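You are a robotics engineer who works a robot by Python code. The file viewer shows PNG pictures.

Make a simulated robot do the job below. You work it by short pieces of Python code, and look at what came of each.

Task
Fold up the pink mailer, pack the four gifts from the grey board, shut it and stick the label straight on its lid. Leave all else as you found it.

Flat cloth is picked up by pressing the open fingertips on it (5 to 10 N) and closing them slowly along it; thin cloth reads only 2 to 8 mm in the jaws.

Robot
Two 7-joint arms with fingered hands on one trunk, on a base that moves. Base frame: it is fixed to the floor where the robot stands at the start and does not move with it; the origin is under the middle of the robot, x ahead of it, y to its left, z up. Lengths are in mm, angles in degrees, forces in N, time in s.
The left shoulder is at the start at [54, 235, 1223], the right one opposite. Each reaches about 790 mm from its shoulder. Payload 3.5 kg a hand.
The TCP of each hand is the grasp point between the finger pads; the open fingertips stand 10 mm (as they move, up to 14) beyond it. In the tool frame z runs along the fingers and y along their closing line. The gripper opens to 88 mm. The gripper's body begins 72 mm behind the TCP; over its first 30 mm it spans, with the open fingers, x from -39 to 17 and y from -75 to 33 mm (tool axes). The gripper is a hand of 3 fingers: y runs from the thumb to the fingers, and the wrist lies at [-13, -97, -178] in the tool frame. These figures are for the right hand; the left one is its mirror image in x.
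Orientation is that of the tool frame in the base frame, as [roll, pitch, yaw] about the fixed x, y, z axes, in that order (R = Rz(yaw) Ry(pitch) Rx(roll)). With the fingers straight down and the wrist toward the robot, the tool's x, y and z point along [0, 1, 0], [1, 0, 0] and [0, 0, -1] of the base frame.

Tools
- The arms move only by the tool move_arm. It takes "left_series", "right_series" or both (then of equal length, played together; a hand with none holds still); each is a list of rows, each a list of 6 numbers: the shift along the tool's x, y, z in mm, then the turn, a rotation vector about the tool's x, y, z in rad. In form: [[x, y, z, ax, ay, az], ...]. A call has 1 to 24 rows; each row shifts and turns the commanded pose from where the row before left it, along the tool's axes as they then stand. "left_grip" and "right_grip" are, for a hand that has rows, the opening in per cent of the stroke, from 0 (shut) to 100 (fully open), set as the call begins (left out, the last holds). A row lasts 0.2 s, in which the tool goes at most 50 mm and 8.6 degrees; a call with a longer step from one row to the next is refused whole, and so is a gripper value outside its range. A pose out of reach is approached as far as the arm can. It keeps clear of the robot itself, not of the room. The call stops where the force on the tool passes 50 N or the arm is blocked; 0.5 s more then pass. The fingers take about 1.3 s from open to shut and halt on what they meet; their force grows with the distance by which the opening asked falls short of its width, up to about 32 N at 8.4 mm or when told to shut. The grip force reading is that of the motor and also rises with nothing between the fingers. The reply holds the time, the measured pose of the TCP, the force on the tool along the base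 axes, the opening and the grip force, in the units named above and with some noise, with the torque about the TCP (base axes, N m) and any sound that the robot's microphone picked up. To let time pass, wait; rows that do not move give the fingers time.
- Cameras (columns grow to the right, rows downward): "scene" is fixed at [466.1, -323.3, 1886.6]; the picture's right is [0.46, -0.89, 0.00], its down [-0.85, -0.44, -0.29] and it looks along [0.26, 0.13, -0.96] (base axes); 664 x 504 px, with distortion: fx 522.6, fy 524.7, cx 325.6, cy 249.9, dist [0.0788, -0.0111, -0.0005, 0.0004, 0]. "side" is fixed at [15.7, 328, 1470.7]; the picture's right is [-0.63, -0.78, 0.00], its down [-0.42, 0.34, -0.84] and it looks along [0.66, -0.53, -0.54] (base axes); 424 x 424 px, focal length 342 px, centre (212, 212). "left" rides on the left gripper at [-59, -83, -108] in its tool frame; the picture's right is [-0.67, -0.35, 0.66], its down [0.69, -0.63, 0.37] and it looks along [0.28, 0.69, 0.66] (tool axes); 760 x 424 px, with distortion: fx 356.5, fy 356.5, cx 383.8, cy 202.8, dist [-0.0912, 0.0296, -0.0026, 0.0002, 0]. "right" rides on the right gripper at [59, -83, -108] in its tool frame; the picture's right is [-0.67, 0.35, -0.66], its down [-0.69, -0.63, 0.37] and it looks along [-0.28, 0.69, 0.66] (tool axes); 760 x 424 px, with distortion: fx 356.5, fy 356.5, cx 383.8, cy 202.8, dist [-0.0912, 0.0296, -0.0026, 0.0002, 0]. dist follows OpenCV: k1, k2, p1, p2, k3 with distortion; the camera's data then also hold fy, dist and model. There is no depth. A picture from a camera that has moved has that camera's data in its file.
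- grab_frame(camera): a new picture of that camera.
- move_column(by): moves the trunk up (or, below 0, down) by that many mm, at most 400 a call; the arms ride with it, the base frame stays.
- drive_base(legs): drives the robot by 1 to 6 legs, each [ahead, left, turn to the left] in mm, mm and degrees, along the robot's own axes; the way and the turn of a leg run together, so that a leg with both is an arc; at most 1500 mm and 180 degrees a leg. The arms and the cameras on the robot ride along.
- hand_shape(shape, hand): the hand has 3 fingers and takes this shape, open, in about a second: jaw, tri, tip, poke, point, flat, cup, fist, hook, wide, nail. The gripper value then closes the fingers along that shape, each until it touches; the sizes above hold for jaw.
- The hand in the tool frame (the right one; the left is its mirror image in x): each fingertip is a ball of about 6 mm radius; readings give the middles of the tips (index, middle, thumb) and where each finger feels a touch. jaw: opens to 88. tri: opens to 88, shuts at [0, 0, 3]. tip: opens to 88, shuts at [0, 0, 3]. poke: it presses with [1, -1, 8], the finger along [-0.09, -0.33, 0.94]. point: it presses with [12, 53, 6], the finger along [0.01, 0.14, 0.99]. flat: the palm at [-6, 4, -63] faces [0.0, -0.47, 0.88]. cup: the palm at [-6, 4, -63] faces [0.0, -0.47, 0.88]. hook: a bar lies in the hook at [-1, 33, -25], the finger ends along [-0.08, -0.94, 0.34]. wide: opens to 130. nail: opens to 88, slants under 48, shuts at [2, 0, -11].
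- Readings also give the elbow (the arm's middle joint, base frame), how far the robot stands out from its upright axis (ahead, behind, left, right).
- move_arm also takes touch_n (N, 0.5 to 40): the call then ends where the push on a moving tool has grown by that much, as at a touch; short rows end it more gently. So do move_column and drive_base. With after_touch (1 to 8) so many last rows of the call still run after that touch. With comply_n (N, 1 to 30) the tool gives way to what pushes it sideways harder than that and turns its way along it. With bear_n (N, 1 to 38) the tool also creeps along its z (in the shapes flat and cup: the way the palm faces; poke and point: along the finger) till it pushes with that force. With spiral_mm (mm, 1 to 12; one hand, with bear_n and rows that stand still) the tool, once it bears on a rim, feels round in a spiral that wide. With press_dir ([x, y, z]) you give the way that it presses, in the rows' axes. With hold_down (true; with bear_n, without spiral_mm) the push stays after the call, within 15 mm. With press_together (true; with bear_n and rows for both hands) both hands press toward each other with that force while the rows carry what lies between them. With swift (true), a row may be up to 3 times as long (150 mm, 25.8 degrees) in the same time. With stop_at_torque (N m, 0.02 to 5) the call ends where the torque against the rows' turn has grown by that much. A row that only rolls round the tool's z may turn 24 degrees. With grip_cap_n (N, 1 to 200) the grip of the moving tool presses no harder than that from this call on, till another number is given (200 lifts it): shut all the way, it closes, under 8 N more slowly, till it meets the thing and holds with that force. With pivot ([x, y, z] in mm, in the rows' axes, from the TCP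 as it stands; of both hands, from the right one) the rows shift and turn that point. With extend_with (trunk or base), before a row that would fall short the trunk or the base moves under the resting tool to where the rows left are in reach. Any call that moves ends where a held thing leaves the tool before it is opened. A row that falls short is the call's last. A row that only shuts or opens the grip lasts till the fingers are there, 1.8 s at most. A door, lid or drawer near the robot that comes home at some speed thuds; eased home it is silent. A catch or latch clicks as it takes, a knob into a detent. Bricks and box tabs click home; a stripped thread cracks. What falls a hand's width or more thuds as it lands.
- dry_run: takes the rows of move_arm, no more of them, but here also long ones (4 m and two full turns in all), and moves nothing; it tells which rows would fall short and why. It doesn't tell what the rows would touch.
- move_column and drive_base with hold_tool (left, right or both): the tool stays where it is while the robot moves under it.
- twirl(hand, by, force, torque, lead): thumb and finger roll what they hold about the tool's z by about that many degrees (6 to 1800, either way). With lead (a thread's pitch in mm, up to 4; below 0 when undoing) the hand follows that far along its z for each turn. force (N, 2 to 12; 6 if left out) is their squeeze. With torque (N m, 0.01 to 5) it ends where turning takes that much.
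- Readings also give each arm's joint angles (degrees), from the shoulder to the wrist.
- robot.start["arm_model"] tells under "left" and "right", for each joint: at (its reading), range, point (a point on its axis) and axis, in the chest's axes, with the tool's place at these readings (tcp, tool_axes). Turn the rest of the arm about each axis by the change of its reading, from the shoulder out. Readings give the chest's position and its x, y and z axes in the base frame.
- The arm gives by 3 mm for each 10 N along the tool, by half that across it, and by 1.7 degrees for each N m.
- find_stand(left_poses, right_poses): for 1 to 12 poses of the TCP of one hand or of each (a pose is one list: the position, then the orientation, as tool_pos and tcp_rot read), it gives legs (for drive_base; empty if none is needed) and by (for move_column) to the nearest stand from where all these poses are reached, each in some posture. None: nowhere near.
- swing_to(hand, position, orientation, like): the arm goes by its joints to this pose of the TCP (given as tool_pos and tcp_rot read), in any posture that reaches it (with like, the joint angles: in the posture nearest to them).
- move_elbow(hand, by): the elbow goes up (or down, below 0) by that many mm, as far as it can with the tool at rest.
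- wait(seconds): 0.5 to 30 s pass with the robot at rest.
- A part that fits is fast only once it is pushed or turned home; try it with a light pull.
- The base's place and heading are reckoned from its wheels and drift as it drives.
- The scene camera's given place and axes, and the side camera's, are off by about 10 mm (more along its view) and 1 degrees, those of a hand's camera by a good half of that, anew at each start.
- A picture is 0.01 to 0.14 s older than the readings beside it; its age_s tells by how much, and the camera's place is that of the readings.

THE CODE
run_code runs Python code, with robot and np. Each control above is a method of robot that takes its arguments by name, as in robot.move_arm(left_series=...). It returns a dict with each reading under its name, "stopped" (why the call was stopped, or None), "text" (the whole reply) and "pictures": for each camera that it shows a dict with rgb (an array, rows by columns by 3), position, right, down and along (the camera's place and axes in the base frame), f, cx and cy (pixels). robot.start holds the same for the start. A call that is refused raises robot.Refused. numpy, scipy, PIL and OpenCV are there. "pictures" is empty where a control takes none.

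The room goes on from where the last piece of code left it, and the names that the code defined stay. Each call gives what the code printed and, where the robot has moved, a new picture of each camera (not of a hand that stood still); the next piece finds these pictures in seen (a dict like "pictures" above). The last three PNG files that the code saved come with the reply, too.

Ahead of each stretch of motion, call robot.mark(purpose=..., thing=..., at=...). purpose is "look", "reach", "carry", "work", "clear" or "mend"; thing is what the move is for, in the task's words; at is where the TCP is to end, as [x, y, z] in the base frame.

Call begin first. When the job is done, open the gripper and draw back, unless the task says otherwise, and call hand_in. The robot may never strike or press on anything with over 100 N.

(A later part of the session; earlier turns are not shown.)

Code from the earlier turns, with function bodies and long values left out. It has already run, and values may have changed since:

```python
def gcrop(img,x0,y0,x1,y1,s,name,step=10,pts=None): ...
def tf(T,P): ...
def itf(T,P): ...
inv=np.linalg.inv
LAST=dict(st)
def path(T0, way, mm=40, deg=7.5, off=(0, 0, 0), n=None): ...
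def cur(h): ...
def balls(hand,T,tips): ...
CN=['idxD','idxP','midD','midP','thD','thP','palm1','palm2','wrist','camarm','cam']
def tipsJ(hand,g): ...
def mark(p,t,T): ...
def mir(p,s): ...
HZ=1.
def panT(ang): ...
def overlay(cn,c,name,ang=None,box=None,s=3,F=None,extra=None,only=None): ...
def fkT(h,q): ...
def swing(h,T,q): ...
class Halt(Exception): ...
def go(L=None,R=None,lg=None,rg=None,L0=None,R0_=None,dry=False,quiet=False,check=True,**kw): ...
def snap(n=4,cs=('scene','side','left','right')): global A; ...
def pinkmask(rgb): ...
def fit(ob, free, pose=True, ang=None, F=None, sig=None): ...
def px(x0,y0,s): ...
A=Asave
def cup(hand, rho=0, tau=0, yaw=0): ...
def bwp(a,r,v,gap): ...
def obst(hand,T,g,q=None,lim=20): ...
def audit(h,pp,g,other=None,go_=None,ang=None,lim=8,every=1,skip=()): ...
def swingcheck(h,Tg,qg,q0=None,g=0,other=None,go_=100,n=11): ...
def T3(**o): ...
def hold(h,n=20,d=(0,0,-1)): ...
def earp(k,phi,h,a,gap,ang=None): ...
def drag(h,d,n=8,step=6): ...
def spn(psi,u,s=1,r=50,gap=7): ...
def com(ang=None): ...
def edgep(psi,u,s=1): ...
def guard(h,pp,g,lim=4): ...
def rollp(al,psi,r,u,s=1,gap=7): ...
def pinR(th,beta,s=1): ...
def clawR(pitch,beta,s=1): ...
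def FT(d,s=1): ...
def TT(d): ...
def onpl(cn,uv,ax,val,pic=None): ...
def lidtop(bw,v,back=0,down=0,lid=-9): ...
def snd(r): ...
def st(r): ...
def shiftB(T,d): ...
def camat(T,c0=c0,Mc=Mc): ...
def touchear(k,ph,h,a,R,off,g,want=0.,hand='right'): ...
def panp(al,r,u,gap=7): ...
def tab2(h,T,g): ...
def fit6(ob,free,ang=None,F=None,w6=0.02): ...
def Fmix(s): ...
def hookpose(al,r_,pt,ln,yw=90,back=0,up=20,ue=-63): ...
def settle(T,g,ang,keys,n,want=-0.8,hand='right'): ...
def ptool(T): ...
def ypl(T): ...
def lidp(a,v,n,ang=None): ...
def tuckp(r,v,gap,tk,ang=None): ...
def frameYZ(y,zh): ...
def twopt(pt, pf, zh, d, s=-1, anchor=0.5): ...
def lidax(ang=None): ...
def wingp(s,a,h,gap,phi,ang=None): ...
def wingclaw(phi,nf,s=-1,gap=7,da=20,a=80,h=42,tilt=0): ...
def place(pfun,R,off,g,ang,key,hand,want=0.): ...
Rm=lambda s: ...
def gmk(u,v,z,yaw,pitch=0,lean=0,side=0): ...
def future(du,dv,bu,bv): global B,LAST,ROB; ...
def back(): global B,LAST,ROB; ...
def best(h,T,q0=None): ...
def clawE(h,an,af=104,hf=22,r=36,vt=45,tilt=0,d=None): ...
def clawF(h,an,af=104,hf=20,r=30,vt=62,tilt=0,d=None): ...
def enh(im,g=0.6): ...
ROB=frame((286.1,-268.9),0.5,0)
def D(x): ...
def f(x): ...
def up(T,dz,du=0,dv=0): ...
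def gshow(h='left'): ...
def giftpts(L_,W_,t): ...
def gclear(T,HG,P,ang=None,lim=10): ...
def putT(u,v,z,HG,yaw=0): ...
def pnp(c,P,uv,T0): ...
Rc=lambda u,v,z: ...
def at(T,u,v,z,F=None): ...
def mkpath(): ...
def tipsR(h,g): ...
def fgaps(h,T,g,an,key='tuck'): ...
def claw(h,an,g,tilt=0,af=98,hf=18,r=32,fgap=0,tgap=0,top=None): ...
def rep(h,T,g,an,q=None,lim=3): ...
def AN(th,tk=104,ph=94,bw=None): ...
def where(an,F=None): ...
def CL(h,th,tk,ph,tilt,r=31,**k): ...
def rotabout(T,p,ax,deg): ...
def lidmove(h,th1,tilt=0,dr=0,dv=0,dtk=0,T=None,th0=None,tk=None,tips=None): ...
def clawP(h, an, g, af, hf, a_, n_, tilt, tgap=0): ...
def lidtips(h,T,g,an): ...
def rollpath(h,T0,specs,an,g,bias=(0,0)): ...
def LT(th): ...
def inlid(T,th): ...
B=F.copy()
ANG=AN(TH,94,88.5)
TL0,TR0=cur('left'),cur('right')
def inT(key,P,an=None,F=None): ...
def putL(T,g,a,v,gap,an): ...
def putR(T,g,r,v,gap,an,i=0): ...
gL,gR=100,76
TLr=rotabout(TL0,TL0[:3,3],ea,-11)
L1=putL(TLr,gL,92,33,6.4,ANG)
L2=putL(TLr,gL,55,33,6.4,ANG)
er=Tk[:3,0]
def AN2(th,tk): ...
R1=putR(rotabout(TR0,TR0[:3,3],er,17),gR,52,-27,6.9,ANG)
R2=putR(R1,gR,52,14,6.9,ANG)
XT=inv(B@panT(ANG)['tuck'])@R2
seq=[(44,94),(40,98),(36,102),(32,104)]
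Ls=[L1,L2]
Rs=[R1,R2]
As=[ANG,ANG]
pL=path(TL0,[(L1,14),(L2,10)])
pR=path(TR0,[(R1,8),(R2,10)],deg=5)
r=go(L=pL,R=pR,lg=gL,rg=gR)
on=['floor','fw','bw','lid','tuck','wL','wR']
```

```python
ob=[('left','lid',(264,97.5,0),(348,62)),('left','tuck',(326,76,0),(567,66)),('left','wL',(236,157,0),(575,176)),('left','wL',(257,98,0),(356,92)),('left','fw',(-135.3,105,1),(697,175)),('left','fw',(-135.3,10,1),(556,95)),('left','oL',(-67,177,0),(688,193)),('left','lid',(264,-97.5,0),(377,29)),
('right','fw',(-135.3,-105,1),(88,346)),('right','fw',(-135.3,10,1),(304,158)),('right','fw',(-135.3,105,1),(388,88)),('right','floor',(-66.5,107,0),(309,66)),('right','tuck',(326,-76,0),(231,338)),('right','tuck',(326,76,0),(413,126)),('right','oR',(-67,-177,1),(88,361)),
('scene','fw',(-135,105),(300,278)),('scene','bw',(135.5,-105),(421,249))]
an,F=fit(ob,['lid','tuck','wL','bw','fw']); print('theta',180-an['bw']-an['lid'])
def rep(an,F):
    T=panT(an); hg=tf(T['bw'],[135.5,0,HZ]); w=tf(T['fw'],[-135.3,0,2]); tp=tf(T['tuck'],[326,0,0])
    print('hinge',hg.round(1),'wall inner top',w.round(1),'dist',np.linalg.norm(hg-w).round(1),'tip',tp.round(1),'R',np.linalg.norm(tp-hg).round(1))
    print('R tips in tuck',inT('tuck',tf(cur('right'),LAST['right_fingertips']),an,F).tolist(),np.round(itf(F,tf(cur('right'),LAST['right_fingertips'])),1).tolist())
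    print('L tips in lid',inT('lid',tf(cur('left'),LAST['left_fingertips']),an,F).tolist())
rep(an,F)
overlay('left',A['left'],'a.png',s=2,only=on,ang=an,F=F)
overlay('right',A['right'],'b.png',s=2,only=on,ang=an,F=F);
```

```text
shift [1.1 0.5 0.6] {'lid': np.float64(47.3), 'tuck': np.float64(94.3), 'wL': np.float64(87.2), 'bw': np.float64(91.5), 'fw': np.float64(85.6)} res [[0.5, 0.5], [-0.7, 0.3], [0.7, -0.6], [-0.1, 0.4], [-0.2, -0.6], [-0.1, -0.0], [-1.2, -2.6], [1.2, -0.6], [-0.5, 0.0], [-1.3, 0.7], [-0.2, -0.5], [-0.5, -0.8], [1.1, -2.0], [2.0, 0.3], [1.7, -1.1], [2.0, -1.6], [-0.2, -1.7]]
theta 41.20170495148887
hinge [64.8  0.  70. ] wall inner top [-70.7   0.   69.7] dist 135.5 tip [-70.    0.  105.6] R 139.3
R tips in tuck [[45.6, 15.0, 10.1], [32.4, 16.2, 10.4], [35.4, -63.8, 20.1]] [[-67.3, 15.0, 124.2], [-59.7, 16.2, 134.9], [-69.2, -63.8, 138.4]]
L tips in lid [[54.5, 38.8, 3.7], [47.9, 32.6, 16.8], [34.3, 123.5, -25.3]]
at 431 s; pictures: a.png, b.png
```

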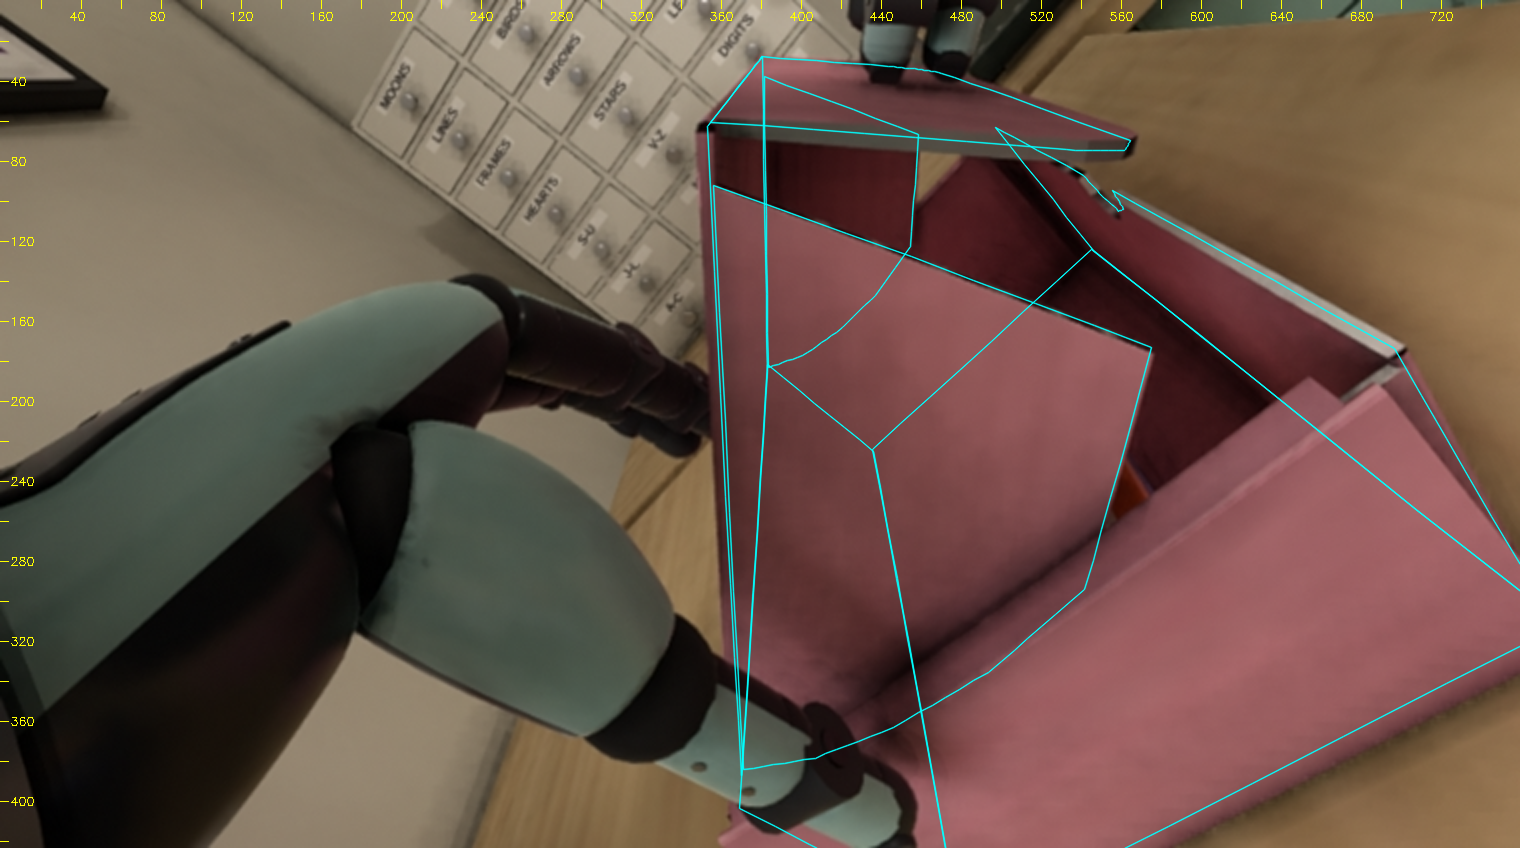

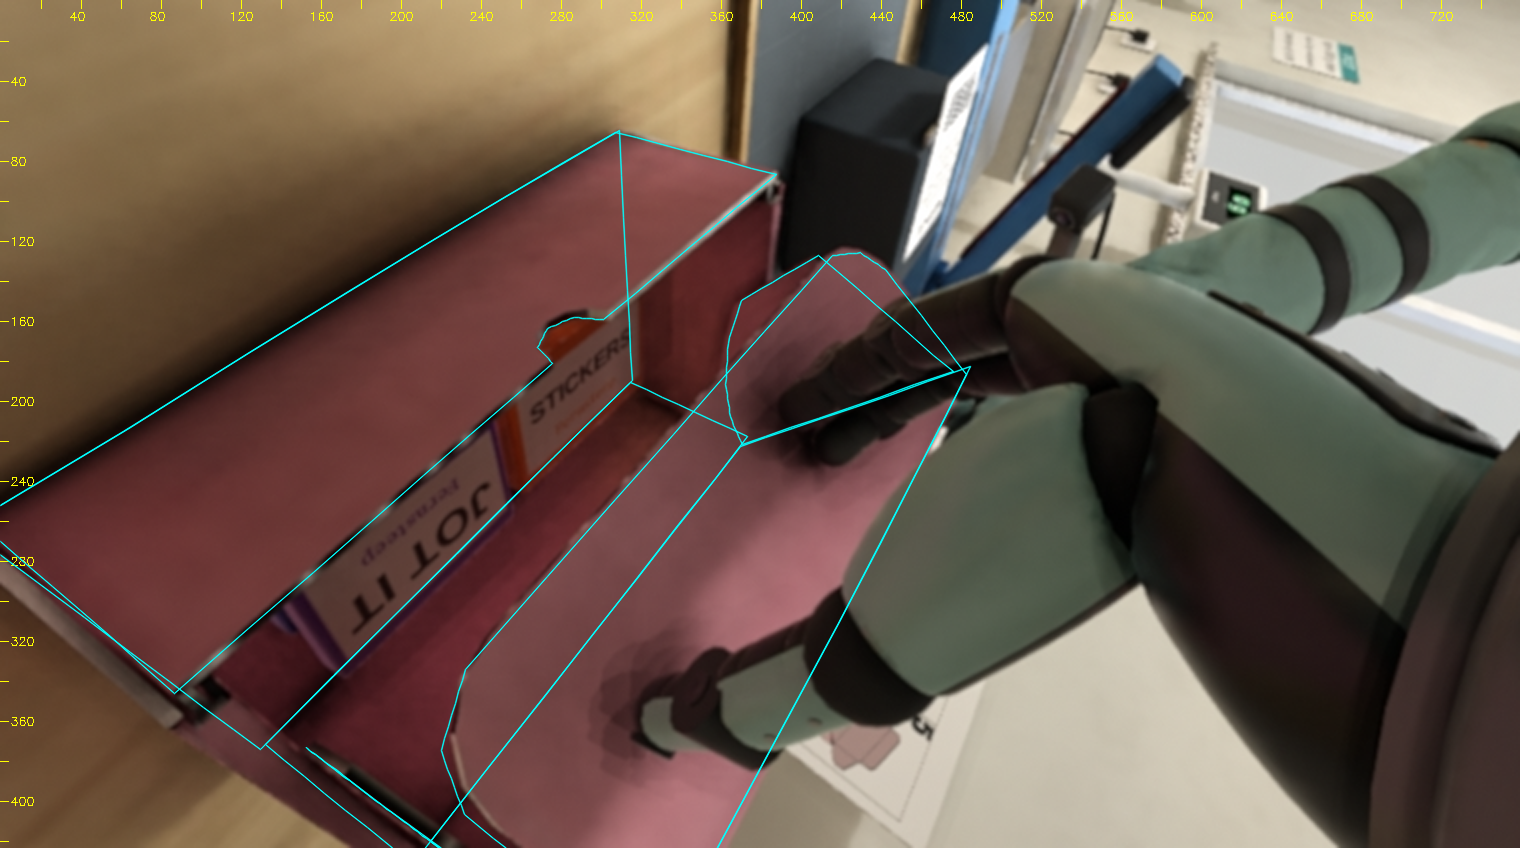

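```python
B=F.copy(); BW=91.5; ANG=dict(an); TH=41.2
def follow(seq,r_to=None,tilt=0):
    TL,TR=cur('left'),cur('right'); Lf=B@panT(ANG)['lid']; Tk=B@panT(ANG)['tuck']
    pl=tf(TL,LAST['left_fingertips'])[0]; ql=itf(Lf,pl)
    pr=tf(TR,LAST['right_fingertips'])[0]; qr=itf(Tk,pr)
    Ls=[];Rs=[];As=[]
    for i,(th,tk) in enumerate(seq):
        s=(i+1)/len(seq); a={**ANG,'lid':180-BW-th,'tuck':tk}; T=panT(a)
        X=TL.copy(); X[:3,3]+=tf(B@T['lid'],ql)-pl; Ls.append(X)
        X=rotabout(TR,pr,B[:3,1],tilt*s)
        if r_to is not None: X[:3,3]+=Tk[:3,0]*(264+r_to-qr[0])*s
        Rs.append(B@T['tuck']@inv(Tk)@X); As.append(a)
    return Ls,Rs,As
Ls,Rs,As=follow([(39,97),(36.5,100),(34,102),(32,103.5)],52,-4)
for T,a in zip(Rs,As): print(inT('tuck',tf(T,LAST['right_fingertips']),a).tolist(),np.round(itf(B,tf(T,LAST['right_fingertips']))).tolist(),np.round(tf(panT(a)['tuck'],[326,0,0]),1),np.round(B[:3,:3].T@T[:3,2],2))
audit('right',Rs,gR,Ls,gL,As,25,skip=('tuck','lid','wL','wR'))
```

```text
[[47.2, 15.0, 10.1], [34.0, 16.2, 10.6], [37.2, -63.8, 20.3]] [[-69.0, 15.0, 116.0], [-62.0, 16.0, 128.0], [-72.0, -64.0, 130.0]] [-68.8   0.   98.9] [ 0.85 -0.11 -0.52]
[[48.8, 15.0, 10.1], [35.7, 16.2, 10.9], [38.9, -63.8, 20.4]] [[-69.0, 15.0, 107.0], [-64.0, 16.0, 119.0], [-74.0, -64.0, 121.0]] [-67.1   0.   91.5] [ 0.9  -0.11 -0.42]
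[[50.4, 15.0, 10.1], [37.3, 16.2, 11.1], [40.7, -63.8, 20.6]] [[-70.0, 15.0, 99.0], [-66.0, 16.0, 112.0], [-76.0, -64.0, 112.0]] [-65.9   0.   84.8] [ 0.94 -0.11 -0.33]
[[52.0, 15.0, 10.1], [38.9, 16.2, 11.3], [42.5, -63.8, 20.8]] [[-70.0, 15.0, 92.0], [-67.0, 16.0, 105.0], [-77.0, -64.0, 104.0]] [-64.8   0.   79.7] [ 0.96 -0.11 -0.26]
0 [-71, -24, 127] [] [] (74, 'idxP', 'midD') [81, 48, -108, 128, 4, -62, 47] 0.0 [-215, -345, 391]
1 [-73, -24, 117] [] [] (75, 'idxD', 'midD') [75, 46, -109, 127, -5, -68, 48] 0.0 [-221, -346, 362]
2 [-75, -24, 108] [('fw', 'idxD', 21.6)] [] (76, 'idxD', 'midD') [71, 45, -109, 124, -12, -72, 49] 0.0 [-226, -344, 340]
3 [-76, -24, 101] [('fw', 'idxD', 14.6)] [] (76, 'idxD', 'midD') [68, 43, -110, 122, -18, -75, 50] 0.0 [-231, -342, 322]
at 431 s; pictures: none, as the robot has not moved
```

```python
mark('work','lid and tuck flap of the pink mailer',Rs[-1])
r=go(L=Ls,R=Rs); st(r)
print(LAST['left_touch'],LAST['right_touch'],LAST['left_fingertips'],LAST['right_fingertips'])
ANG=As[-1]; TH=32
rep(ANG,B)
snap(3)
overlay('left',A['left'],'a.png',s=2,only=on)
overlay('right',A['right'],'b.png',s=2,only=on)
overlay('scene',A['scene'],'c.png',box=(260,180,460,340),s=6,only=on);
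```

```text
t 432.1 stopped None
left tcpB [21.3 78.3 88.4] F [ 2.7 -0.7  1.7] w 85.1 ff 0.1 tipsB [[20.4, 39.8, 101.3], [34.6, 32.1, 107.0], [16.8, 122.9, 66.6]] q [85.0, 50.0, -115.0, 87.0, 31.0, 29.0, 33.0] elb [602.0, 118.0, 1212.0]
right tcpB [-76.1 -23.8 100.9] F [-3.5 -0.1  2.1] w 67.8 ff 0.0 tipsB [[-70.5, 15.2, 91.9], [-67.3, 16.6, 106.1], [-77.5, -63.8, 104.1]] q [68.0, 43.0, -110.0, 122.0, -18.0, -75.0, 50.0] elb [590.0, -637.0, 1121.0]
  > left_touch: [[-6.7, 39.8, 7.5], -, -]
  > right_touch: [-, [-6.4, 40.9, 10.3], -]
  > left joints allow a turn about the tool's z of: [250.0, -160.0]
  > right joints allow a turn about the tool's z of: [150.0, -110.0]
L w 85.1 ff 0.1 F [2.8, -0.3, 1.7] | R tcp [-76.1 -23.8 100.9] F [-3.5, -0.6, 2.1] w 67.8 ff 0.0 None
SOUND: []
[[-6.7, 39.8, 7.5], None, None] [None, [-6.4, 40.9, 10.3], None] [[-4.6, 40.1, 4.2], [8.9, 50.7, 3.1], [-0.4, -49.9, 1.0]] [[4.5, 40.0, 3.7], [-10.1, 40.4, 2.9], [0.0, -40.1, 2.0]]
hinge [64.8  0.  70. ] wall inner top [-70.7   0.   69.7] dist 135.5 tip [-64.8   0.   79.7] R 130.0
R tips in tuck [[52.2, 15.2, 10.2], [37.8, 16.6, 11.7], [42.9, -63.8, 20.8]] [[-70.5, 15.2, 91.9], [-67.3, 16.6, 106.1], [-77.5, -63.8, 104.1]]
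L tips in lid [[54.2, 39.8, 3.0], [45.2, 32.1, 15.4], [38.8, 122.9, -28.4]]
at 432 s; pictures: scene, right, left, side, a.png, b.png, c.png
```

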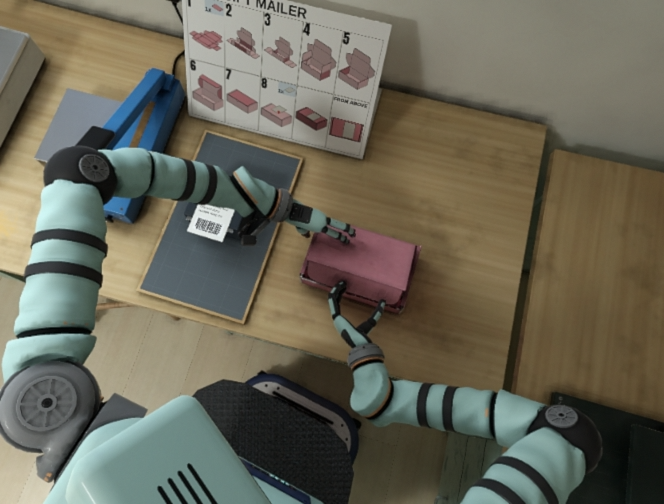

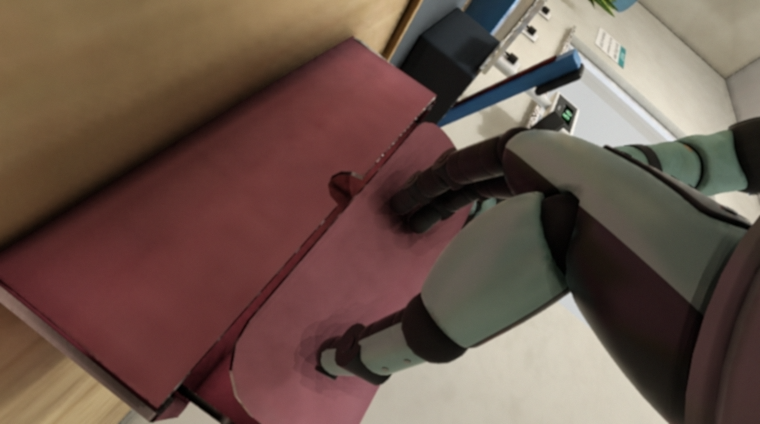

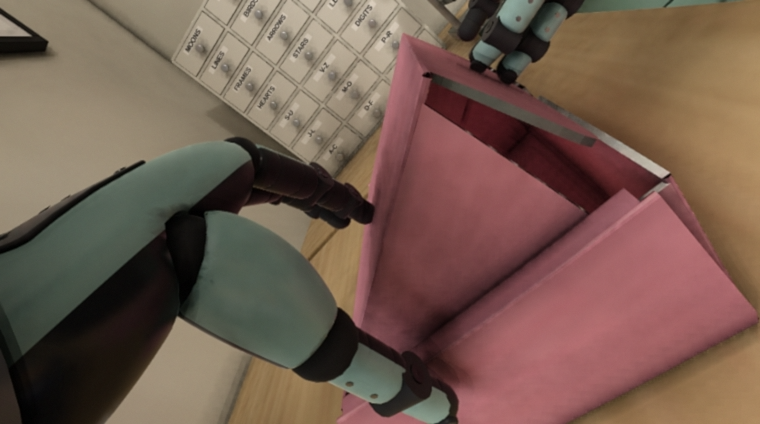

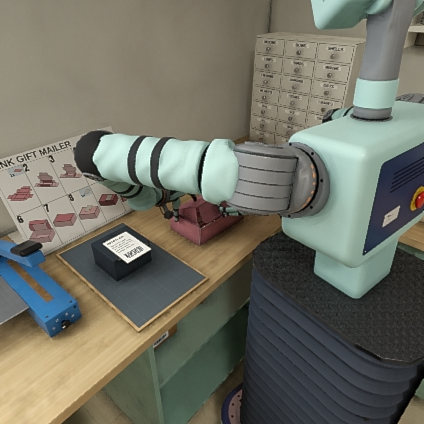

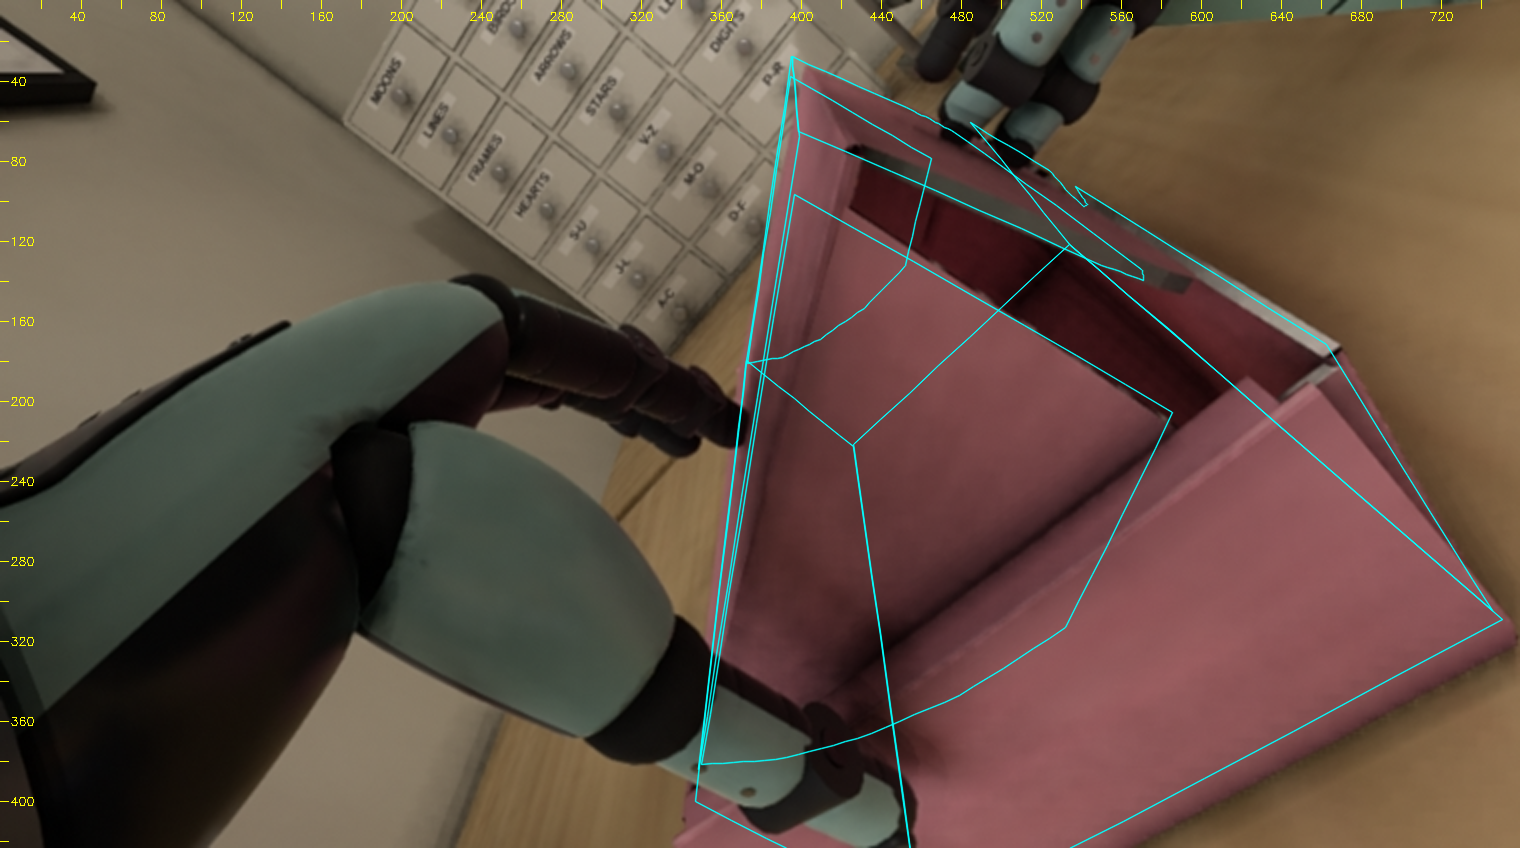

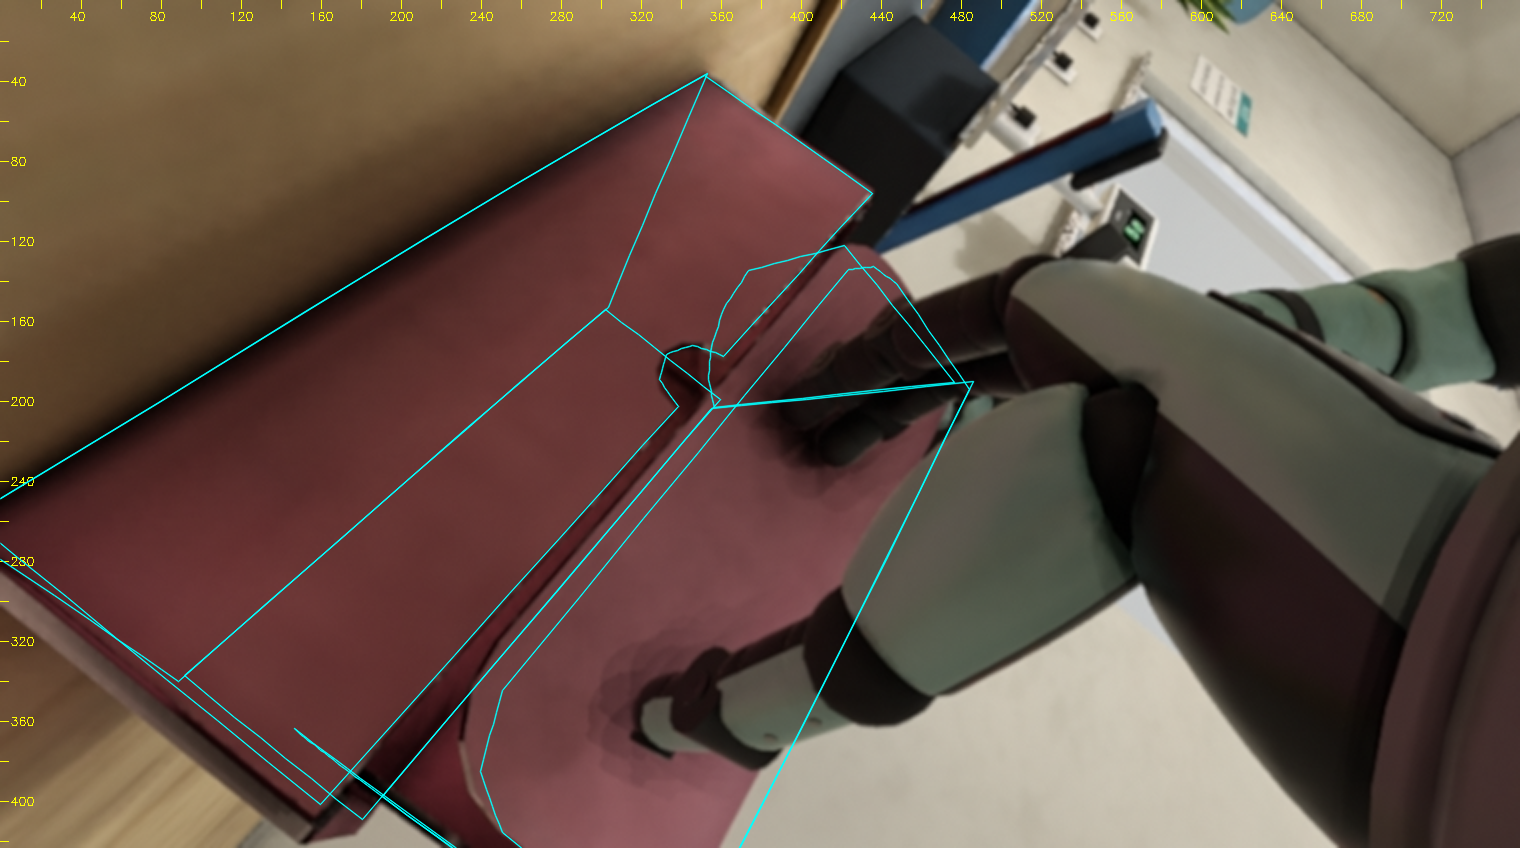

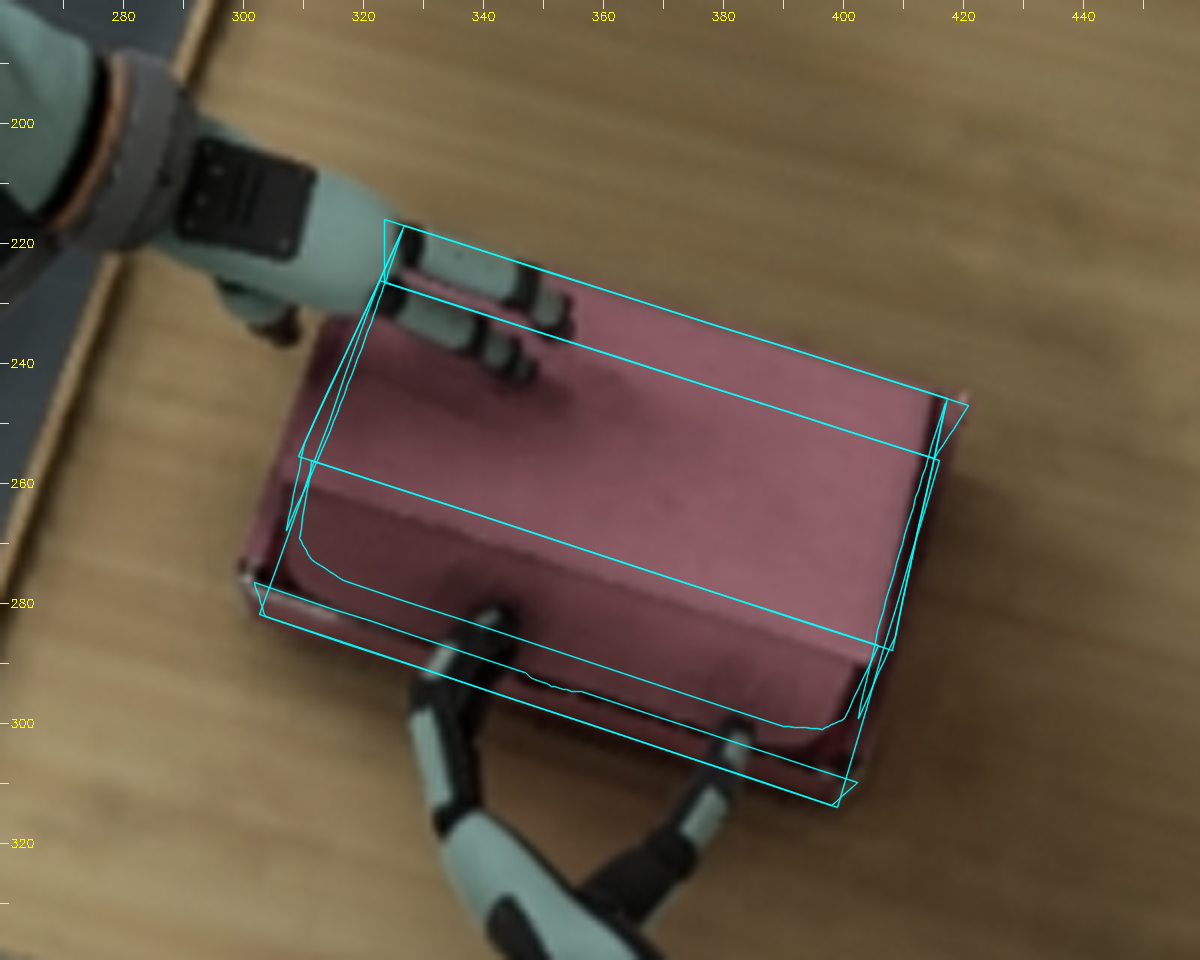

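```python
ob=[('left','lid',(264,97.5,1),(424,74)),('left','tuck',(326,76,0),(596,137)),('left','wL',(236,157,0),(585,210)),('left','wL',(257,98,0),(424,104)),('left','fw',(-135.3,105,1),(666,176)),('left','oL',(-67,177,0),(657,193)),('left','lid',(264,-97.5,0),(402,33)),('left','oL',(-67,107,0),(758,316)),
('right','fw',(-135.3,-105,0),(178,392)),('right','fw',(-135.3,10,0),(361,178)),('right','fw',(-135.3,105,0),(435,96)),('right','floor',(-66.5,107,0),(353,38)),('right','tuck',(326,-76,0),(232,353)),('right','tuck',(326,76,0),(416,124)),
('scene','fw',(-135,105),(300,278)),('scene','bw',(135.5,-105),(421,247))]
an,F=fit(ob,['lid','tuck','wL','bw','fw']); print('theta',180-an['bw']-an['lid']); rep(an,F)
gcrop(A['left']['rgb'],460,30,700,220,6,'a.png',10)
overlay('left',A['left'],'b.png',box=(400,20,700,220),s=5,only=['fw','tuck','lid'],ang=an,F=F)
overlay('right',A['right'],'c.png',s=2,only=on,ang=an,F=F);
```

```text
shift [2.1 2.8 0.8] {'lid': np.float64(59.1), 'tuck': np.float64(100.2), 'wL': np.float64(96.1), 'bw': np.float64(92.0), 'fw': np.float64(85.5)} res [[1.7, 0.7], [-1.3, 0.4], [0.9, -1.1], [-0.5, 0.6], [-0.3, 0.2], [-1.8, -0.9], [-0.5, -0.3], [0.2, 0.1], [-6.3, 2.1], [0.8, -0.9], [1.0, -0.8], [0.1, -1.3], [5.3, -11.9], [2.6, -0.7], [1.2, -2.1], [-1.5, -1.5]]
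theta 28.928320598242664
hinge [64.1  0.  70. ] wall inner top [-70.9   0.   69.7] dist 135.0 tip [-69.3   0.   73.7] R 133.4
R tips in tuck [[45.8, 13.3, 9.8], [31.3, 14.8, 11.4], [36.9, -65.6, 21.4]] [[-72.4, 13.3, 91.9], [-69.2, 14.8, 106.1], [-80.5, -65.6, 104.1]]
L tips in lid [[54.9, 36.8, 5.5], [45.3, 28.8, 17.4], [40.2, 119.9, -26.1]]
at 432 s; pictures: a.png, b.png, c.png
```

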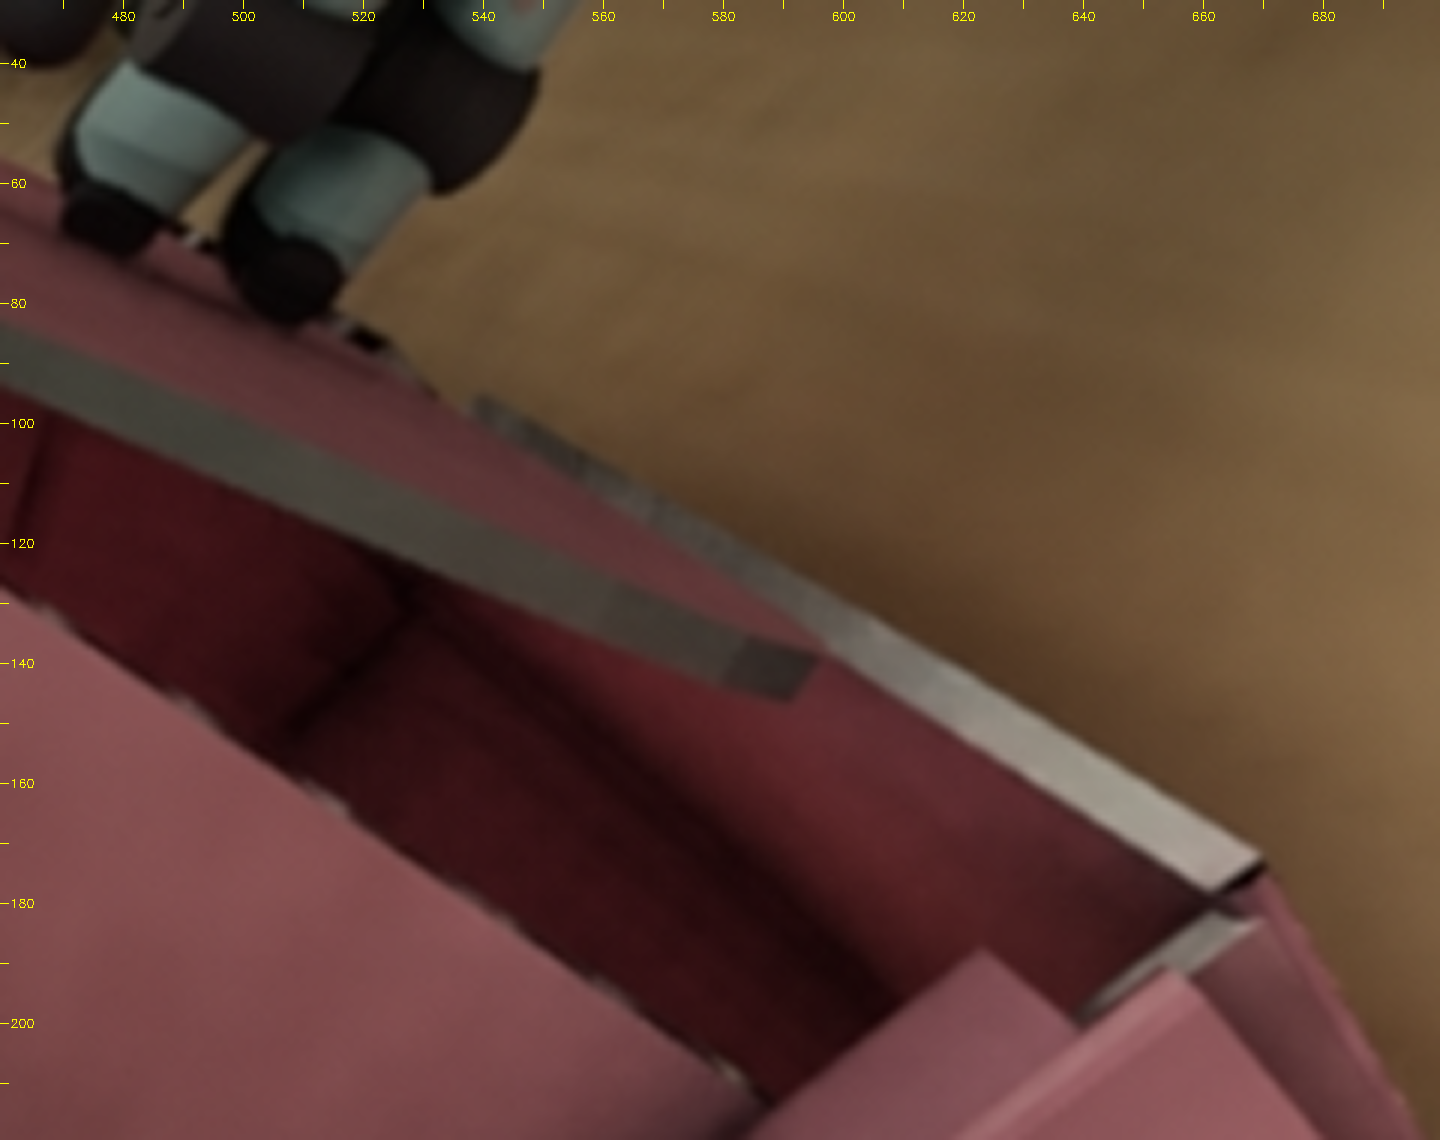

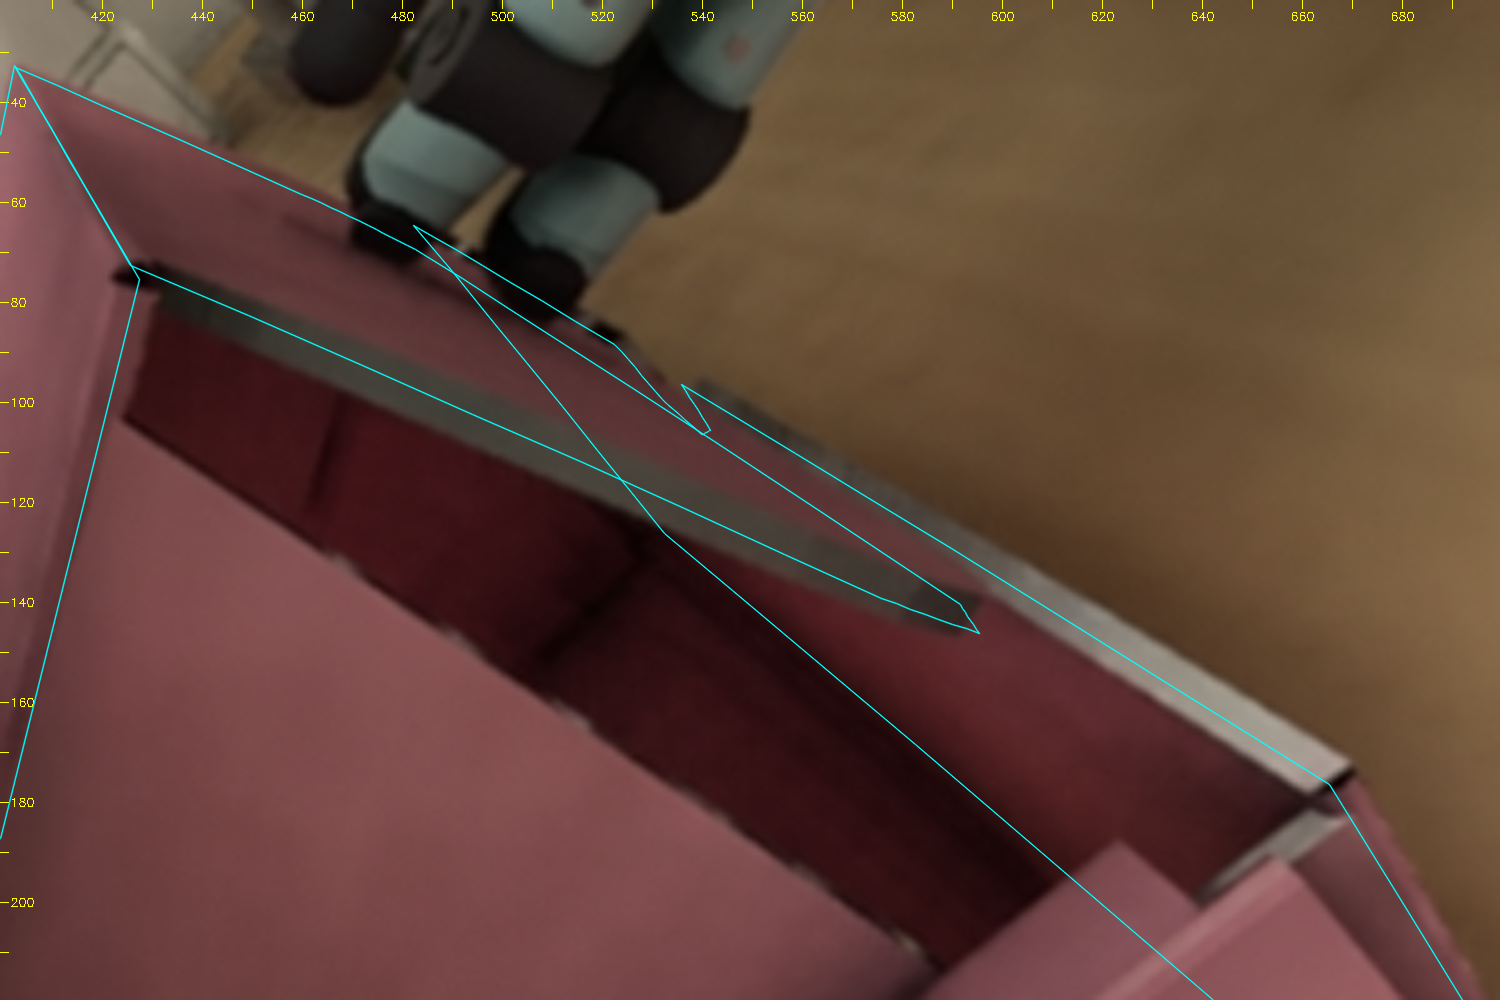

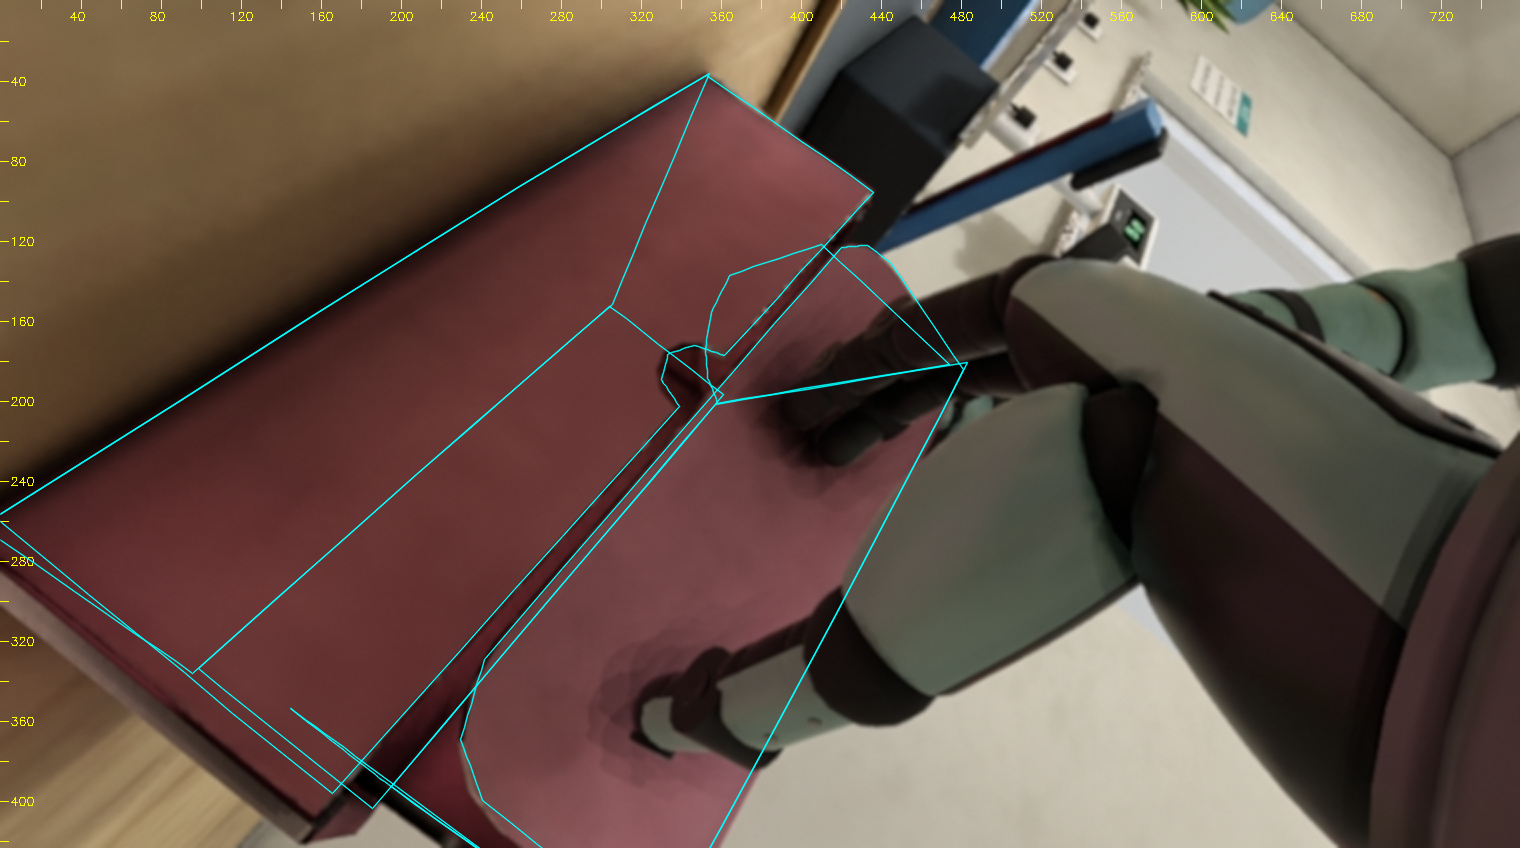

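```python
B=F.copy(); BW=92.0; ANG=dict(an); ANG['wL']=ANG['wR']=89; TH=28.9
Ls,Rs,As=follow([(28.5,103),(27.7,105),(26,105.5),(24,105)],45,-6)
for T,a in zip(Rs,As): print(inT('tuck',tf(T,LAST['right_fingertips']),a).tolist(),np.round(itf(B,tf(T,LAST['right_fingertips']))).tolist(),np.round(tf(panT(a)['tuck'],[326,0,0]),1),np.round(B[:3,:3].T@T[:3,2],2))
audit('right',Rs,gR,Ls,gL,As,25,skip=('tuck','lid','wL','wR'))
print(CN)
P,rr,I=balls('right',Rs[-1],tipsJ('right',gR)); q=itf(ROB,P); k=np.argmin(q[:,0]-rr); print(q[k],P[k],rr[k],CN[I[k]])
```

```text
[[45.6, 13.3, 9.8], [31.2, 14.8, 11.7], [37.0, -65.6, 21.7]] [[-71.0, 13.0, 90.0], [-68.0, 15.0, 104.0], [-80.0, -66.0, 101.0]] [-66.4   0.   71.8] [ 0.98 -0.12 -0.18]
[[45.4, 13.3, 9.8], [31.0, 14.8, 12.1], [37.1, -65.6, 21.9]] [[-69.0, 13.0, 88.0], [-68.0, 15.0, 102.0], [-79.0, -66.0, 98.0]] [-64.3   0.   69.4] [ 0.99 -0.12 -0.11]
[[45.2, 13.3, 9.8], [30.9, 14.8, 12.5], [37.2, -65.6, 22.1]] [[-69.0, 13.0, 84.0], [-69.0, 15.0, 98.0], [-80.0, -66.0, 94.0]] [-63.7   0.   65.5] [ 0.99 -0.12 -0.04]
[[45.0, 13.3, 9.8], [30.8, 14.8, 12.9], [37.3, -65.6, 22.3]] [[-70.0, 13.0, 79.0], [-71.0, 15.0, 94.0], [-81.0, -66.0, 89.0]] [-64.    0.   61.1] [ 0.99 -0.12  0.01]
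0 [-77, -26, 98] [('fw', 'idxD', 12.5)] [] (76, 'idxD', 'midD') [65, 42, -111, 119, -23, -78, 51] 0.0 [-241, -340, 308]
1 [-77, -26, 95] [('fw', 'idxD', 10.2)] [] (75, 'idxD', 'midD') [63, 40, -111, 117, -28, -80, 52] 0.0 [-244, -337, 296]
2 [-77, -26, 91] [('fw', 'idxD', 6.2), ('table', 'cam', 13.5)] [] (75, 'idxD', 'midD') [61, 39, -112, 114, -32, -82, 54] 0.0 [-248, -333, 285]
3 [-78, -26, 86] [('fw', 'idxD', 1.8), ('table', 'cam', 2.1)] [] (76, 'idxD', 'midD') [60, 38, -112, 111, -36, -84, 55] 0.0 [-251, -330, 276]
['idxD', 'idxP', 'midD', 'midP', 'thD', 'thP', 'palm1', 'palm2', 'wrist', 'camarm', 'cam']
[ 239.06866555 -135.63386567  904.29629833] [ 526.34317629 -402.44245995  904.29629833] 42.0 wrist
at 432 s; pictures: none, as the robot has not moved
```

```python
TR=cur('right'); pm=tf(TR,LAST['right_fingertips'])[1]; qm=itf(B@panT(ANG)['tuck'],pm)
Rs=[]
for i,a in enumerate(As):
    X=rotabout(TR,pm,B[:3,1],-5*(i+1)/4); X[:3,3]+=tf(B@panT(a)['tuck'],qm-[0.5*(i+1),0,0])-pm; Rs.append(X)
for T,a in zip(Rs,As): print(inT('tuck',tf(T,LAST['right_fingertips']),a).tolist(),np.round(itf(B,tf(T,LAST['right_fingertips'])),1).tolist(),np.round(B[:3,:3].T@T[:3,2],2))
audit('right',Rs,gR,Ls,gL,As,25,skip=('tuck','lid','wL','wR'))
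```

```text
[[45.4, 13.3, 10.3], [30.8, 14.8, 11.4], [36.0, -65.6, 21.6]] [[-70.9, 13.3, 90.3], [-68.0, 14.8, 104.6], [-79.3, -65.6, 102.3]] [ 0.96 -0.12 -0.24]
[[44.9, 13.3, 10.7], [30.3, 14.8, 11.4], [35.2, -65.6, 21.8]] [[-70.0, 13.3, 88.2], [-67.4, 14.8, 102.6], [-78.7, -65.6, 100.1]] [ 0.97 -0.12 -0.22]
[[44.4, 13.3, 11.0], [29.8, 14.8, 11.4], [34.6, -65.6, 21.8]] [[-70.3, 13.3, 84.6], [-68.0, 14.8, 99.0], [-79.2, -65.6, 96.3]] [ 0.97 -0.12 -0.2 ]
[[43.9, 13.3, 11.0], [29.3, 14.8, 11.4], [34.0, -65.6, 21.9]] [[-71.1, 13.3, 80.6], [-69.1, 14.8, 95.0], [-80.2, -65.6, 92.0]] [ 0.98 -0.12 -0.18]
0 [-77, -26, 99] [('fw', 'idxD', 13.0)] [] (75, 'idxD', 'midD') [67, 43, -110, 121, -20, -75, 50] 0.0 [-238, -342, 317]
1 [-77, -26, 97] [('fw', 'idxD', 10.9)] [] (74, 'idxD', 'midD') [66, 42, -110, 120, -21, -76, 51] 0.0 [-239, -341, 313]
2 [-77, -26, 93] [('fw', 'idxD', 7.3)] [] (74, 'idxD', 'midD') [65, 42, -111, 119, -23, -77, 51] 0.0 [-241, -339, 307]
3 [-78, -26, 89] [('fw', 'idxD', 3.2)] [] (74, 'idxD', 'midD') [64, 41, -111, 118, -25, -77, 52] 0.0 [-243, -338, 301]
at 432 s; pictures: none, as the robot has not moved
```

```python
Rs=[shiftB(T,(1.2,0,0)) for T in Rs]
mark('work','tuck flap of the pink mailer',Rs[-1])
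r=go(L=Ls,R=Rs); st(r)
print(LAST['left_touch'],LAST['right_touch'],LAST['left_fingertips'],LAST['right_fingertips'])
ANG=As[-1]; TH=24
rep(ANG,B)
snap(3)
overlay('left',A['left'],'a.png',s=2,only=on)
overlay('right',A['right'],'b.png',s=2,only=on)
gcrop(A['left']['rgb'],400,20,700,220,5,'c.png',10);
```

```text
t 433.4 stopped None
left tcpB [17.9 75.9 83.3] F [ 2.6 -0.3  3.6] w 85.3 ff 0.1 tipsB [[17.3, 37.3, 97.3], [30.6, 29.5, 101.9], [14.0, 120.6, 61.5]] q [84.0, 50.0, -115.0, 87.0, 31.0, 29.0, 32.0] elb [603.0, 116.0, 1208.0]
right tcpB [-76.1 -24.   89.4] F [-3.8  0.7  0.5] w 67.2 ff 0.0 tipsB [[-69.3, 15.0, 80.9], [-67.2, 15.4, 94.0], [-78.3, -63.9, 92.5]] q [64.0, 41.0, -110.0, 118.0, -24.0, -77.0, 51.0] elb [587.0, -632.0, 1100.0]
  > left_touch: [[-5.4, 39.1, 6.4], -, -]
  > right_touch: [-, [-10.2, 40.4, 9.9], -]
  > left joints allow a turn about the tool's z of: [250.0, -150.0]
  > right joints allow a turn about the tool's z of: [130.0, -140.0]
L w 85.3 ff 0.1 F [2.6, 0.1, 3.6] | R tcp [-76.1 -24.   89.4] F [-3.9, 0.1, 0.5] w 67.2 ff 0.0 None
SOUND: []
[[-5.4, 39.1, 6.4], None, None] [None, [-10.2, 40.4, 9.9], None] [[-3.8, 40.7, 3.3], [8.9, 50.7, 3.1], [-0.4, -49.9, 1.0]] [[4.5, 40.0, 3.7], [-8.8, 39.5, 3.3], [0.0, -40.1, 2.0]]
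hinge [64.1  0.  70. ] wall inner top [-70.9   0.   69.7] dist 135.0 tip [-64.    0.   61.1] R 128.4
R tips in tuck [[43.3, 15.0, 9.3], [30.0, 15.4, 9.3], [33.3, -63.9, 20.0]] [[-69.3, 15.0, 80.9], [-67.2, 15.4, 94.0], [-78.3, -63.9, 92.5]]
L tips in lid [[53.9, 37.3, 5.9], [43.6, 29.5, 15.6], [42.3, 120.6, -28.1]]
at 433 s; pictures: scene, right, left, side, a.png, b.png, c.png
```

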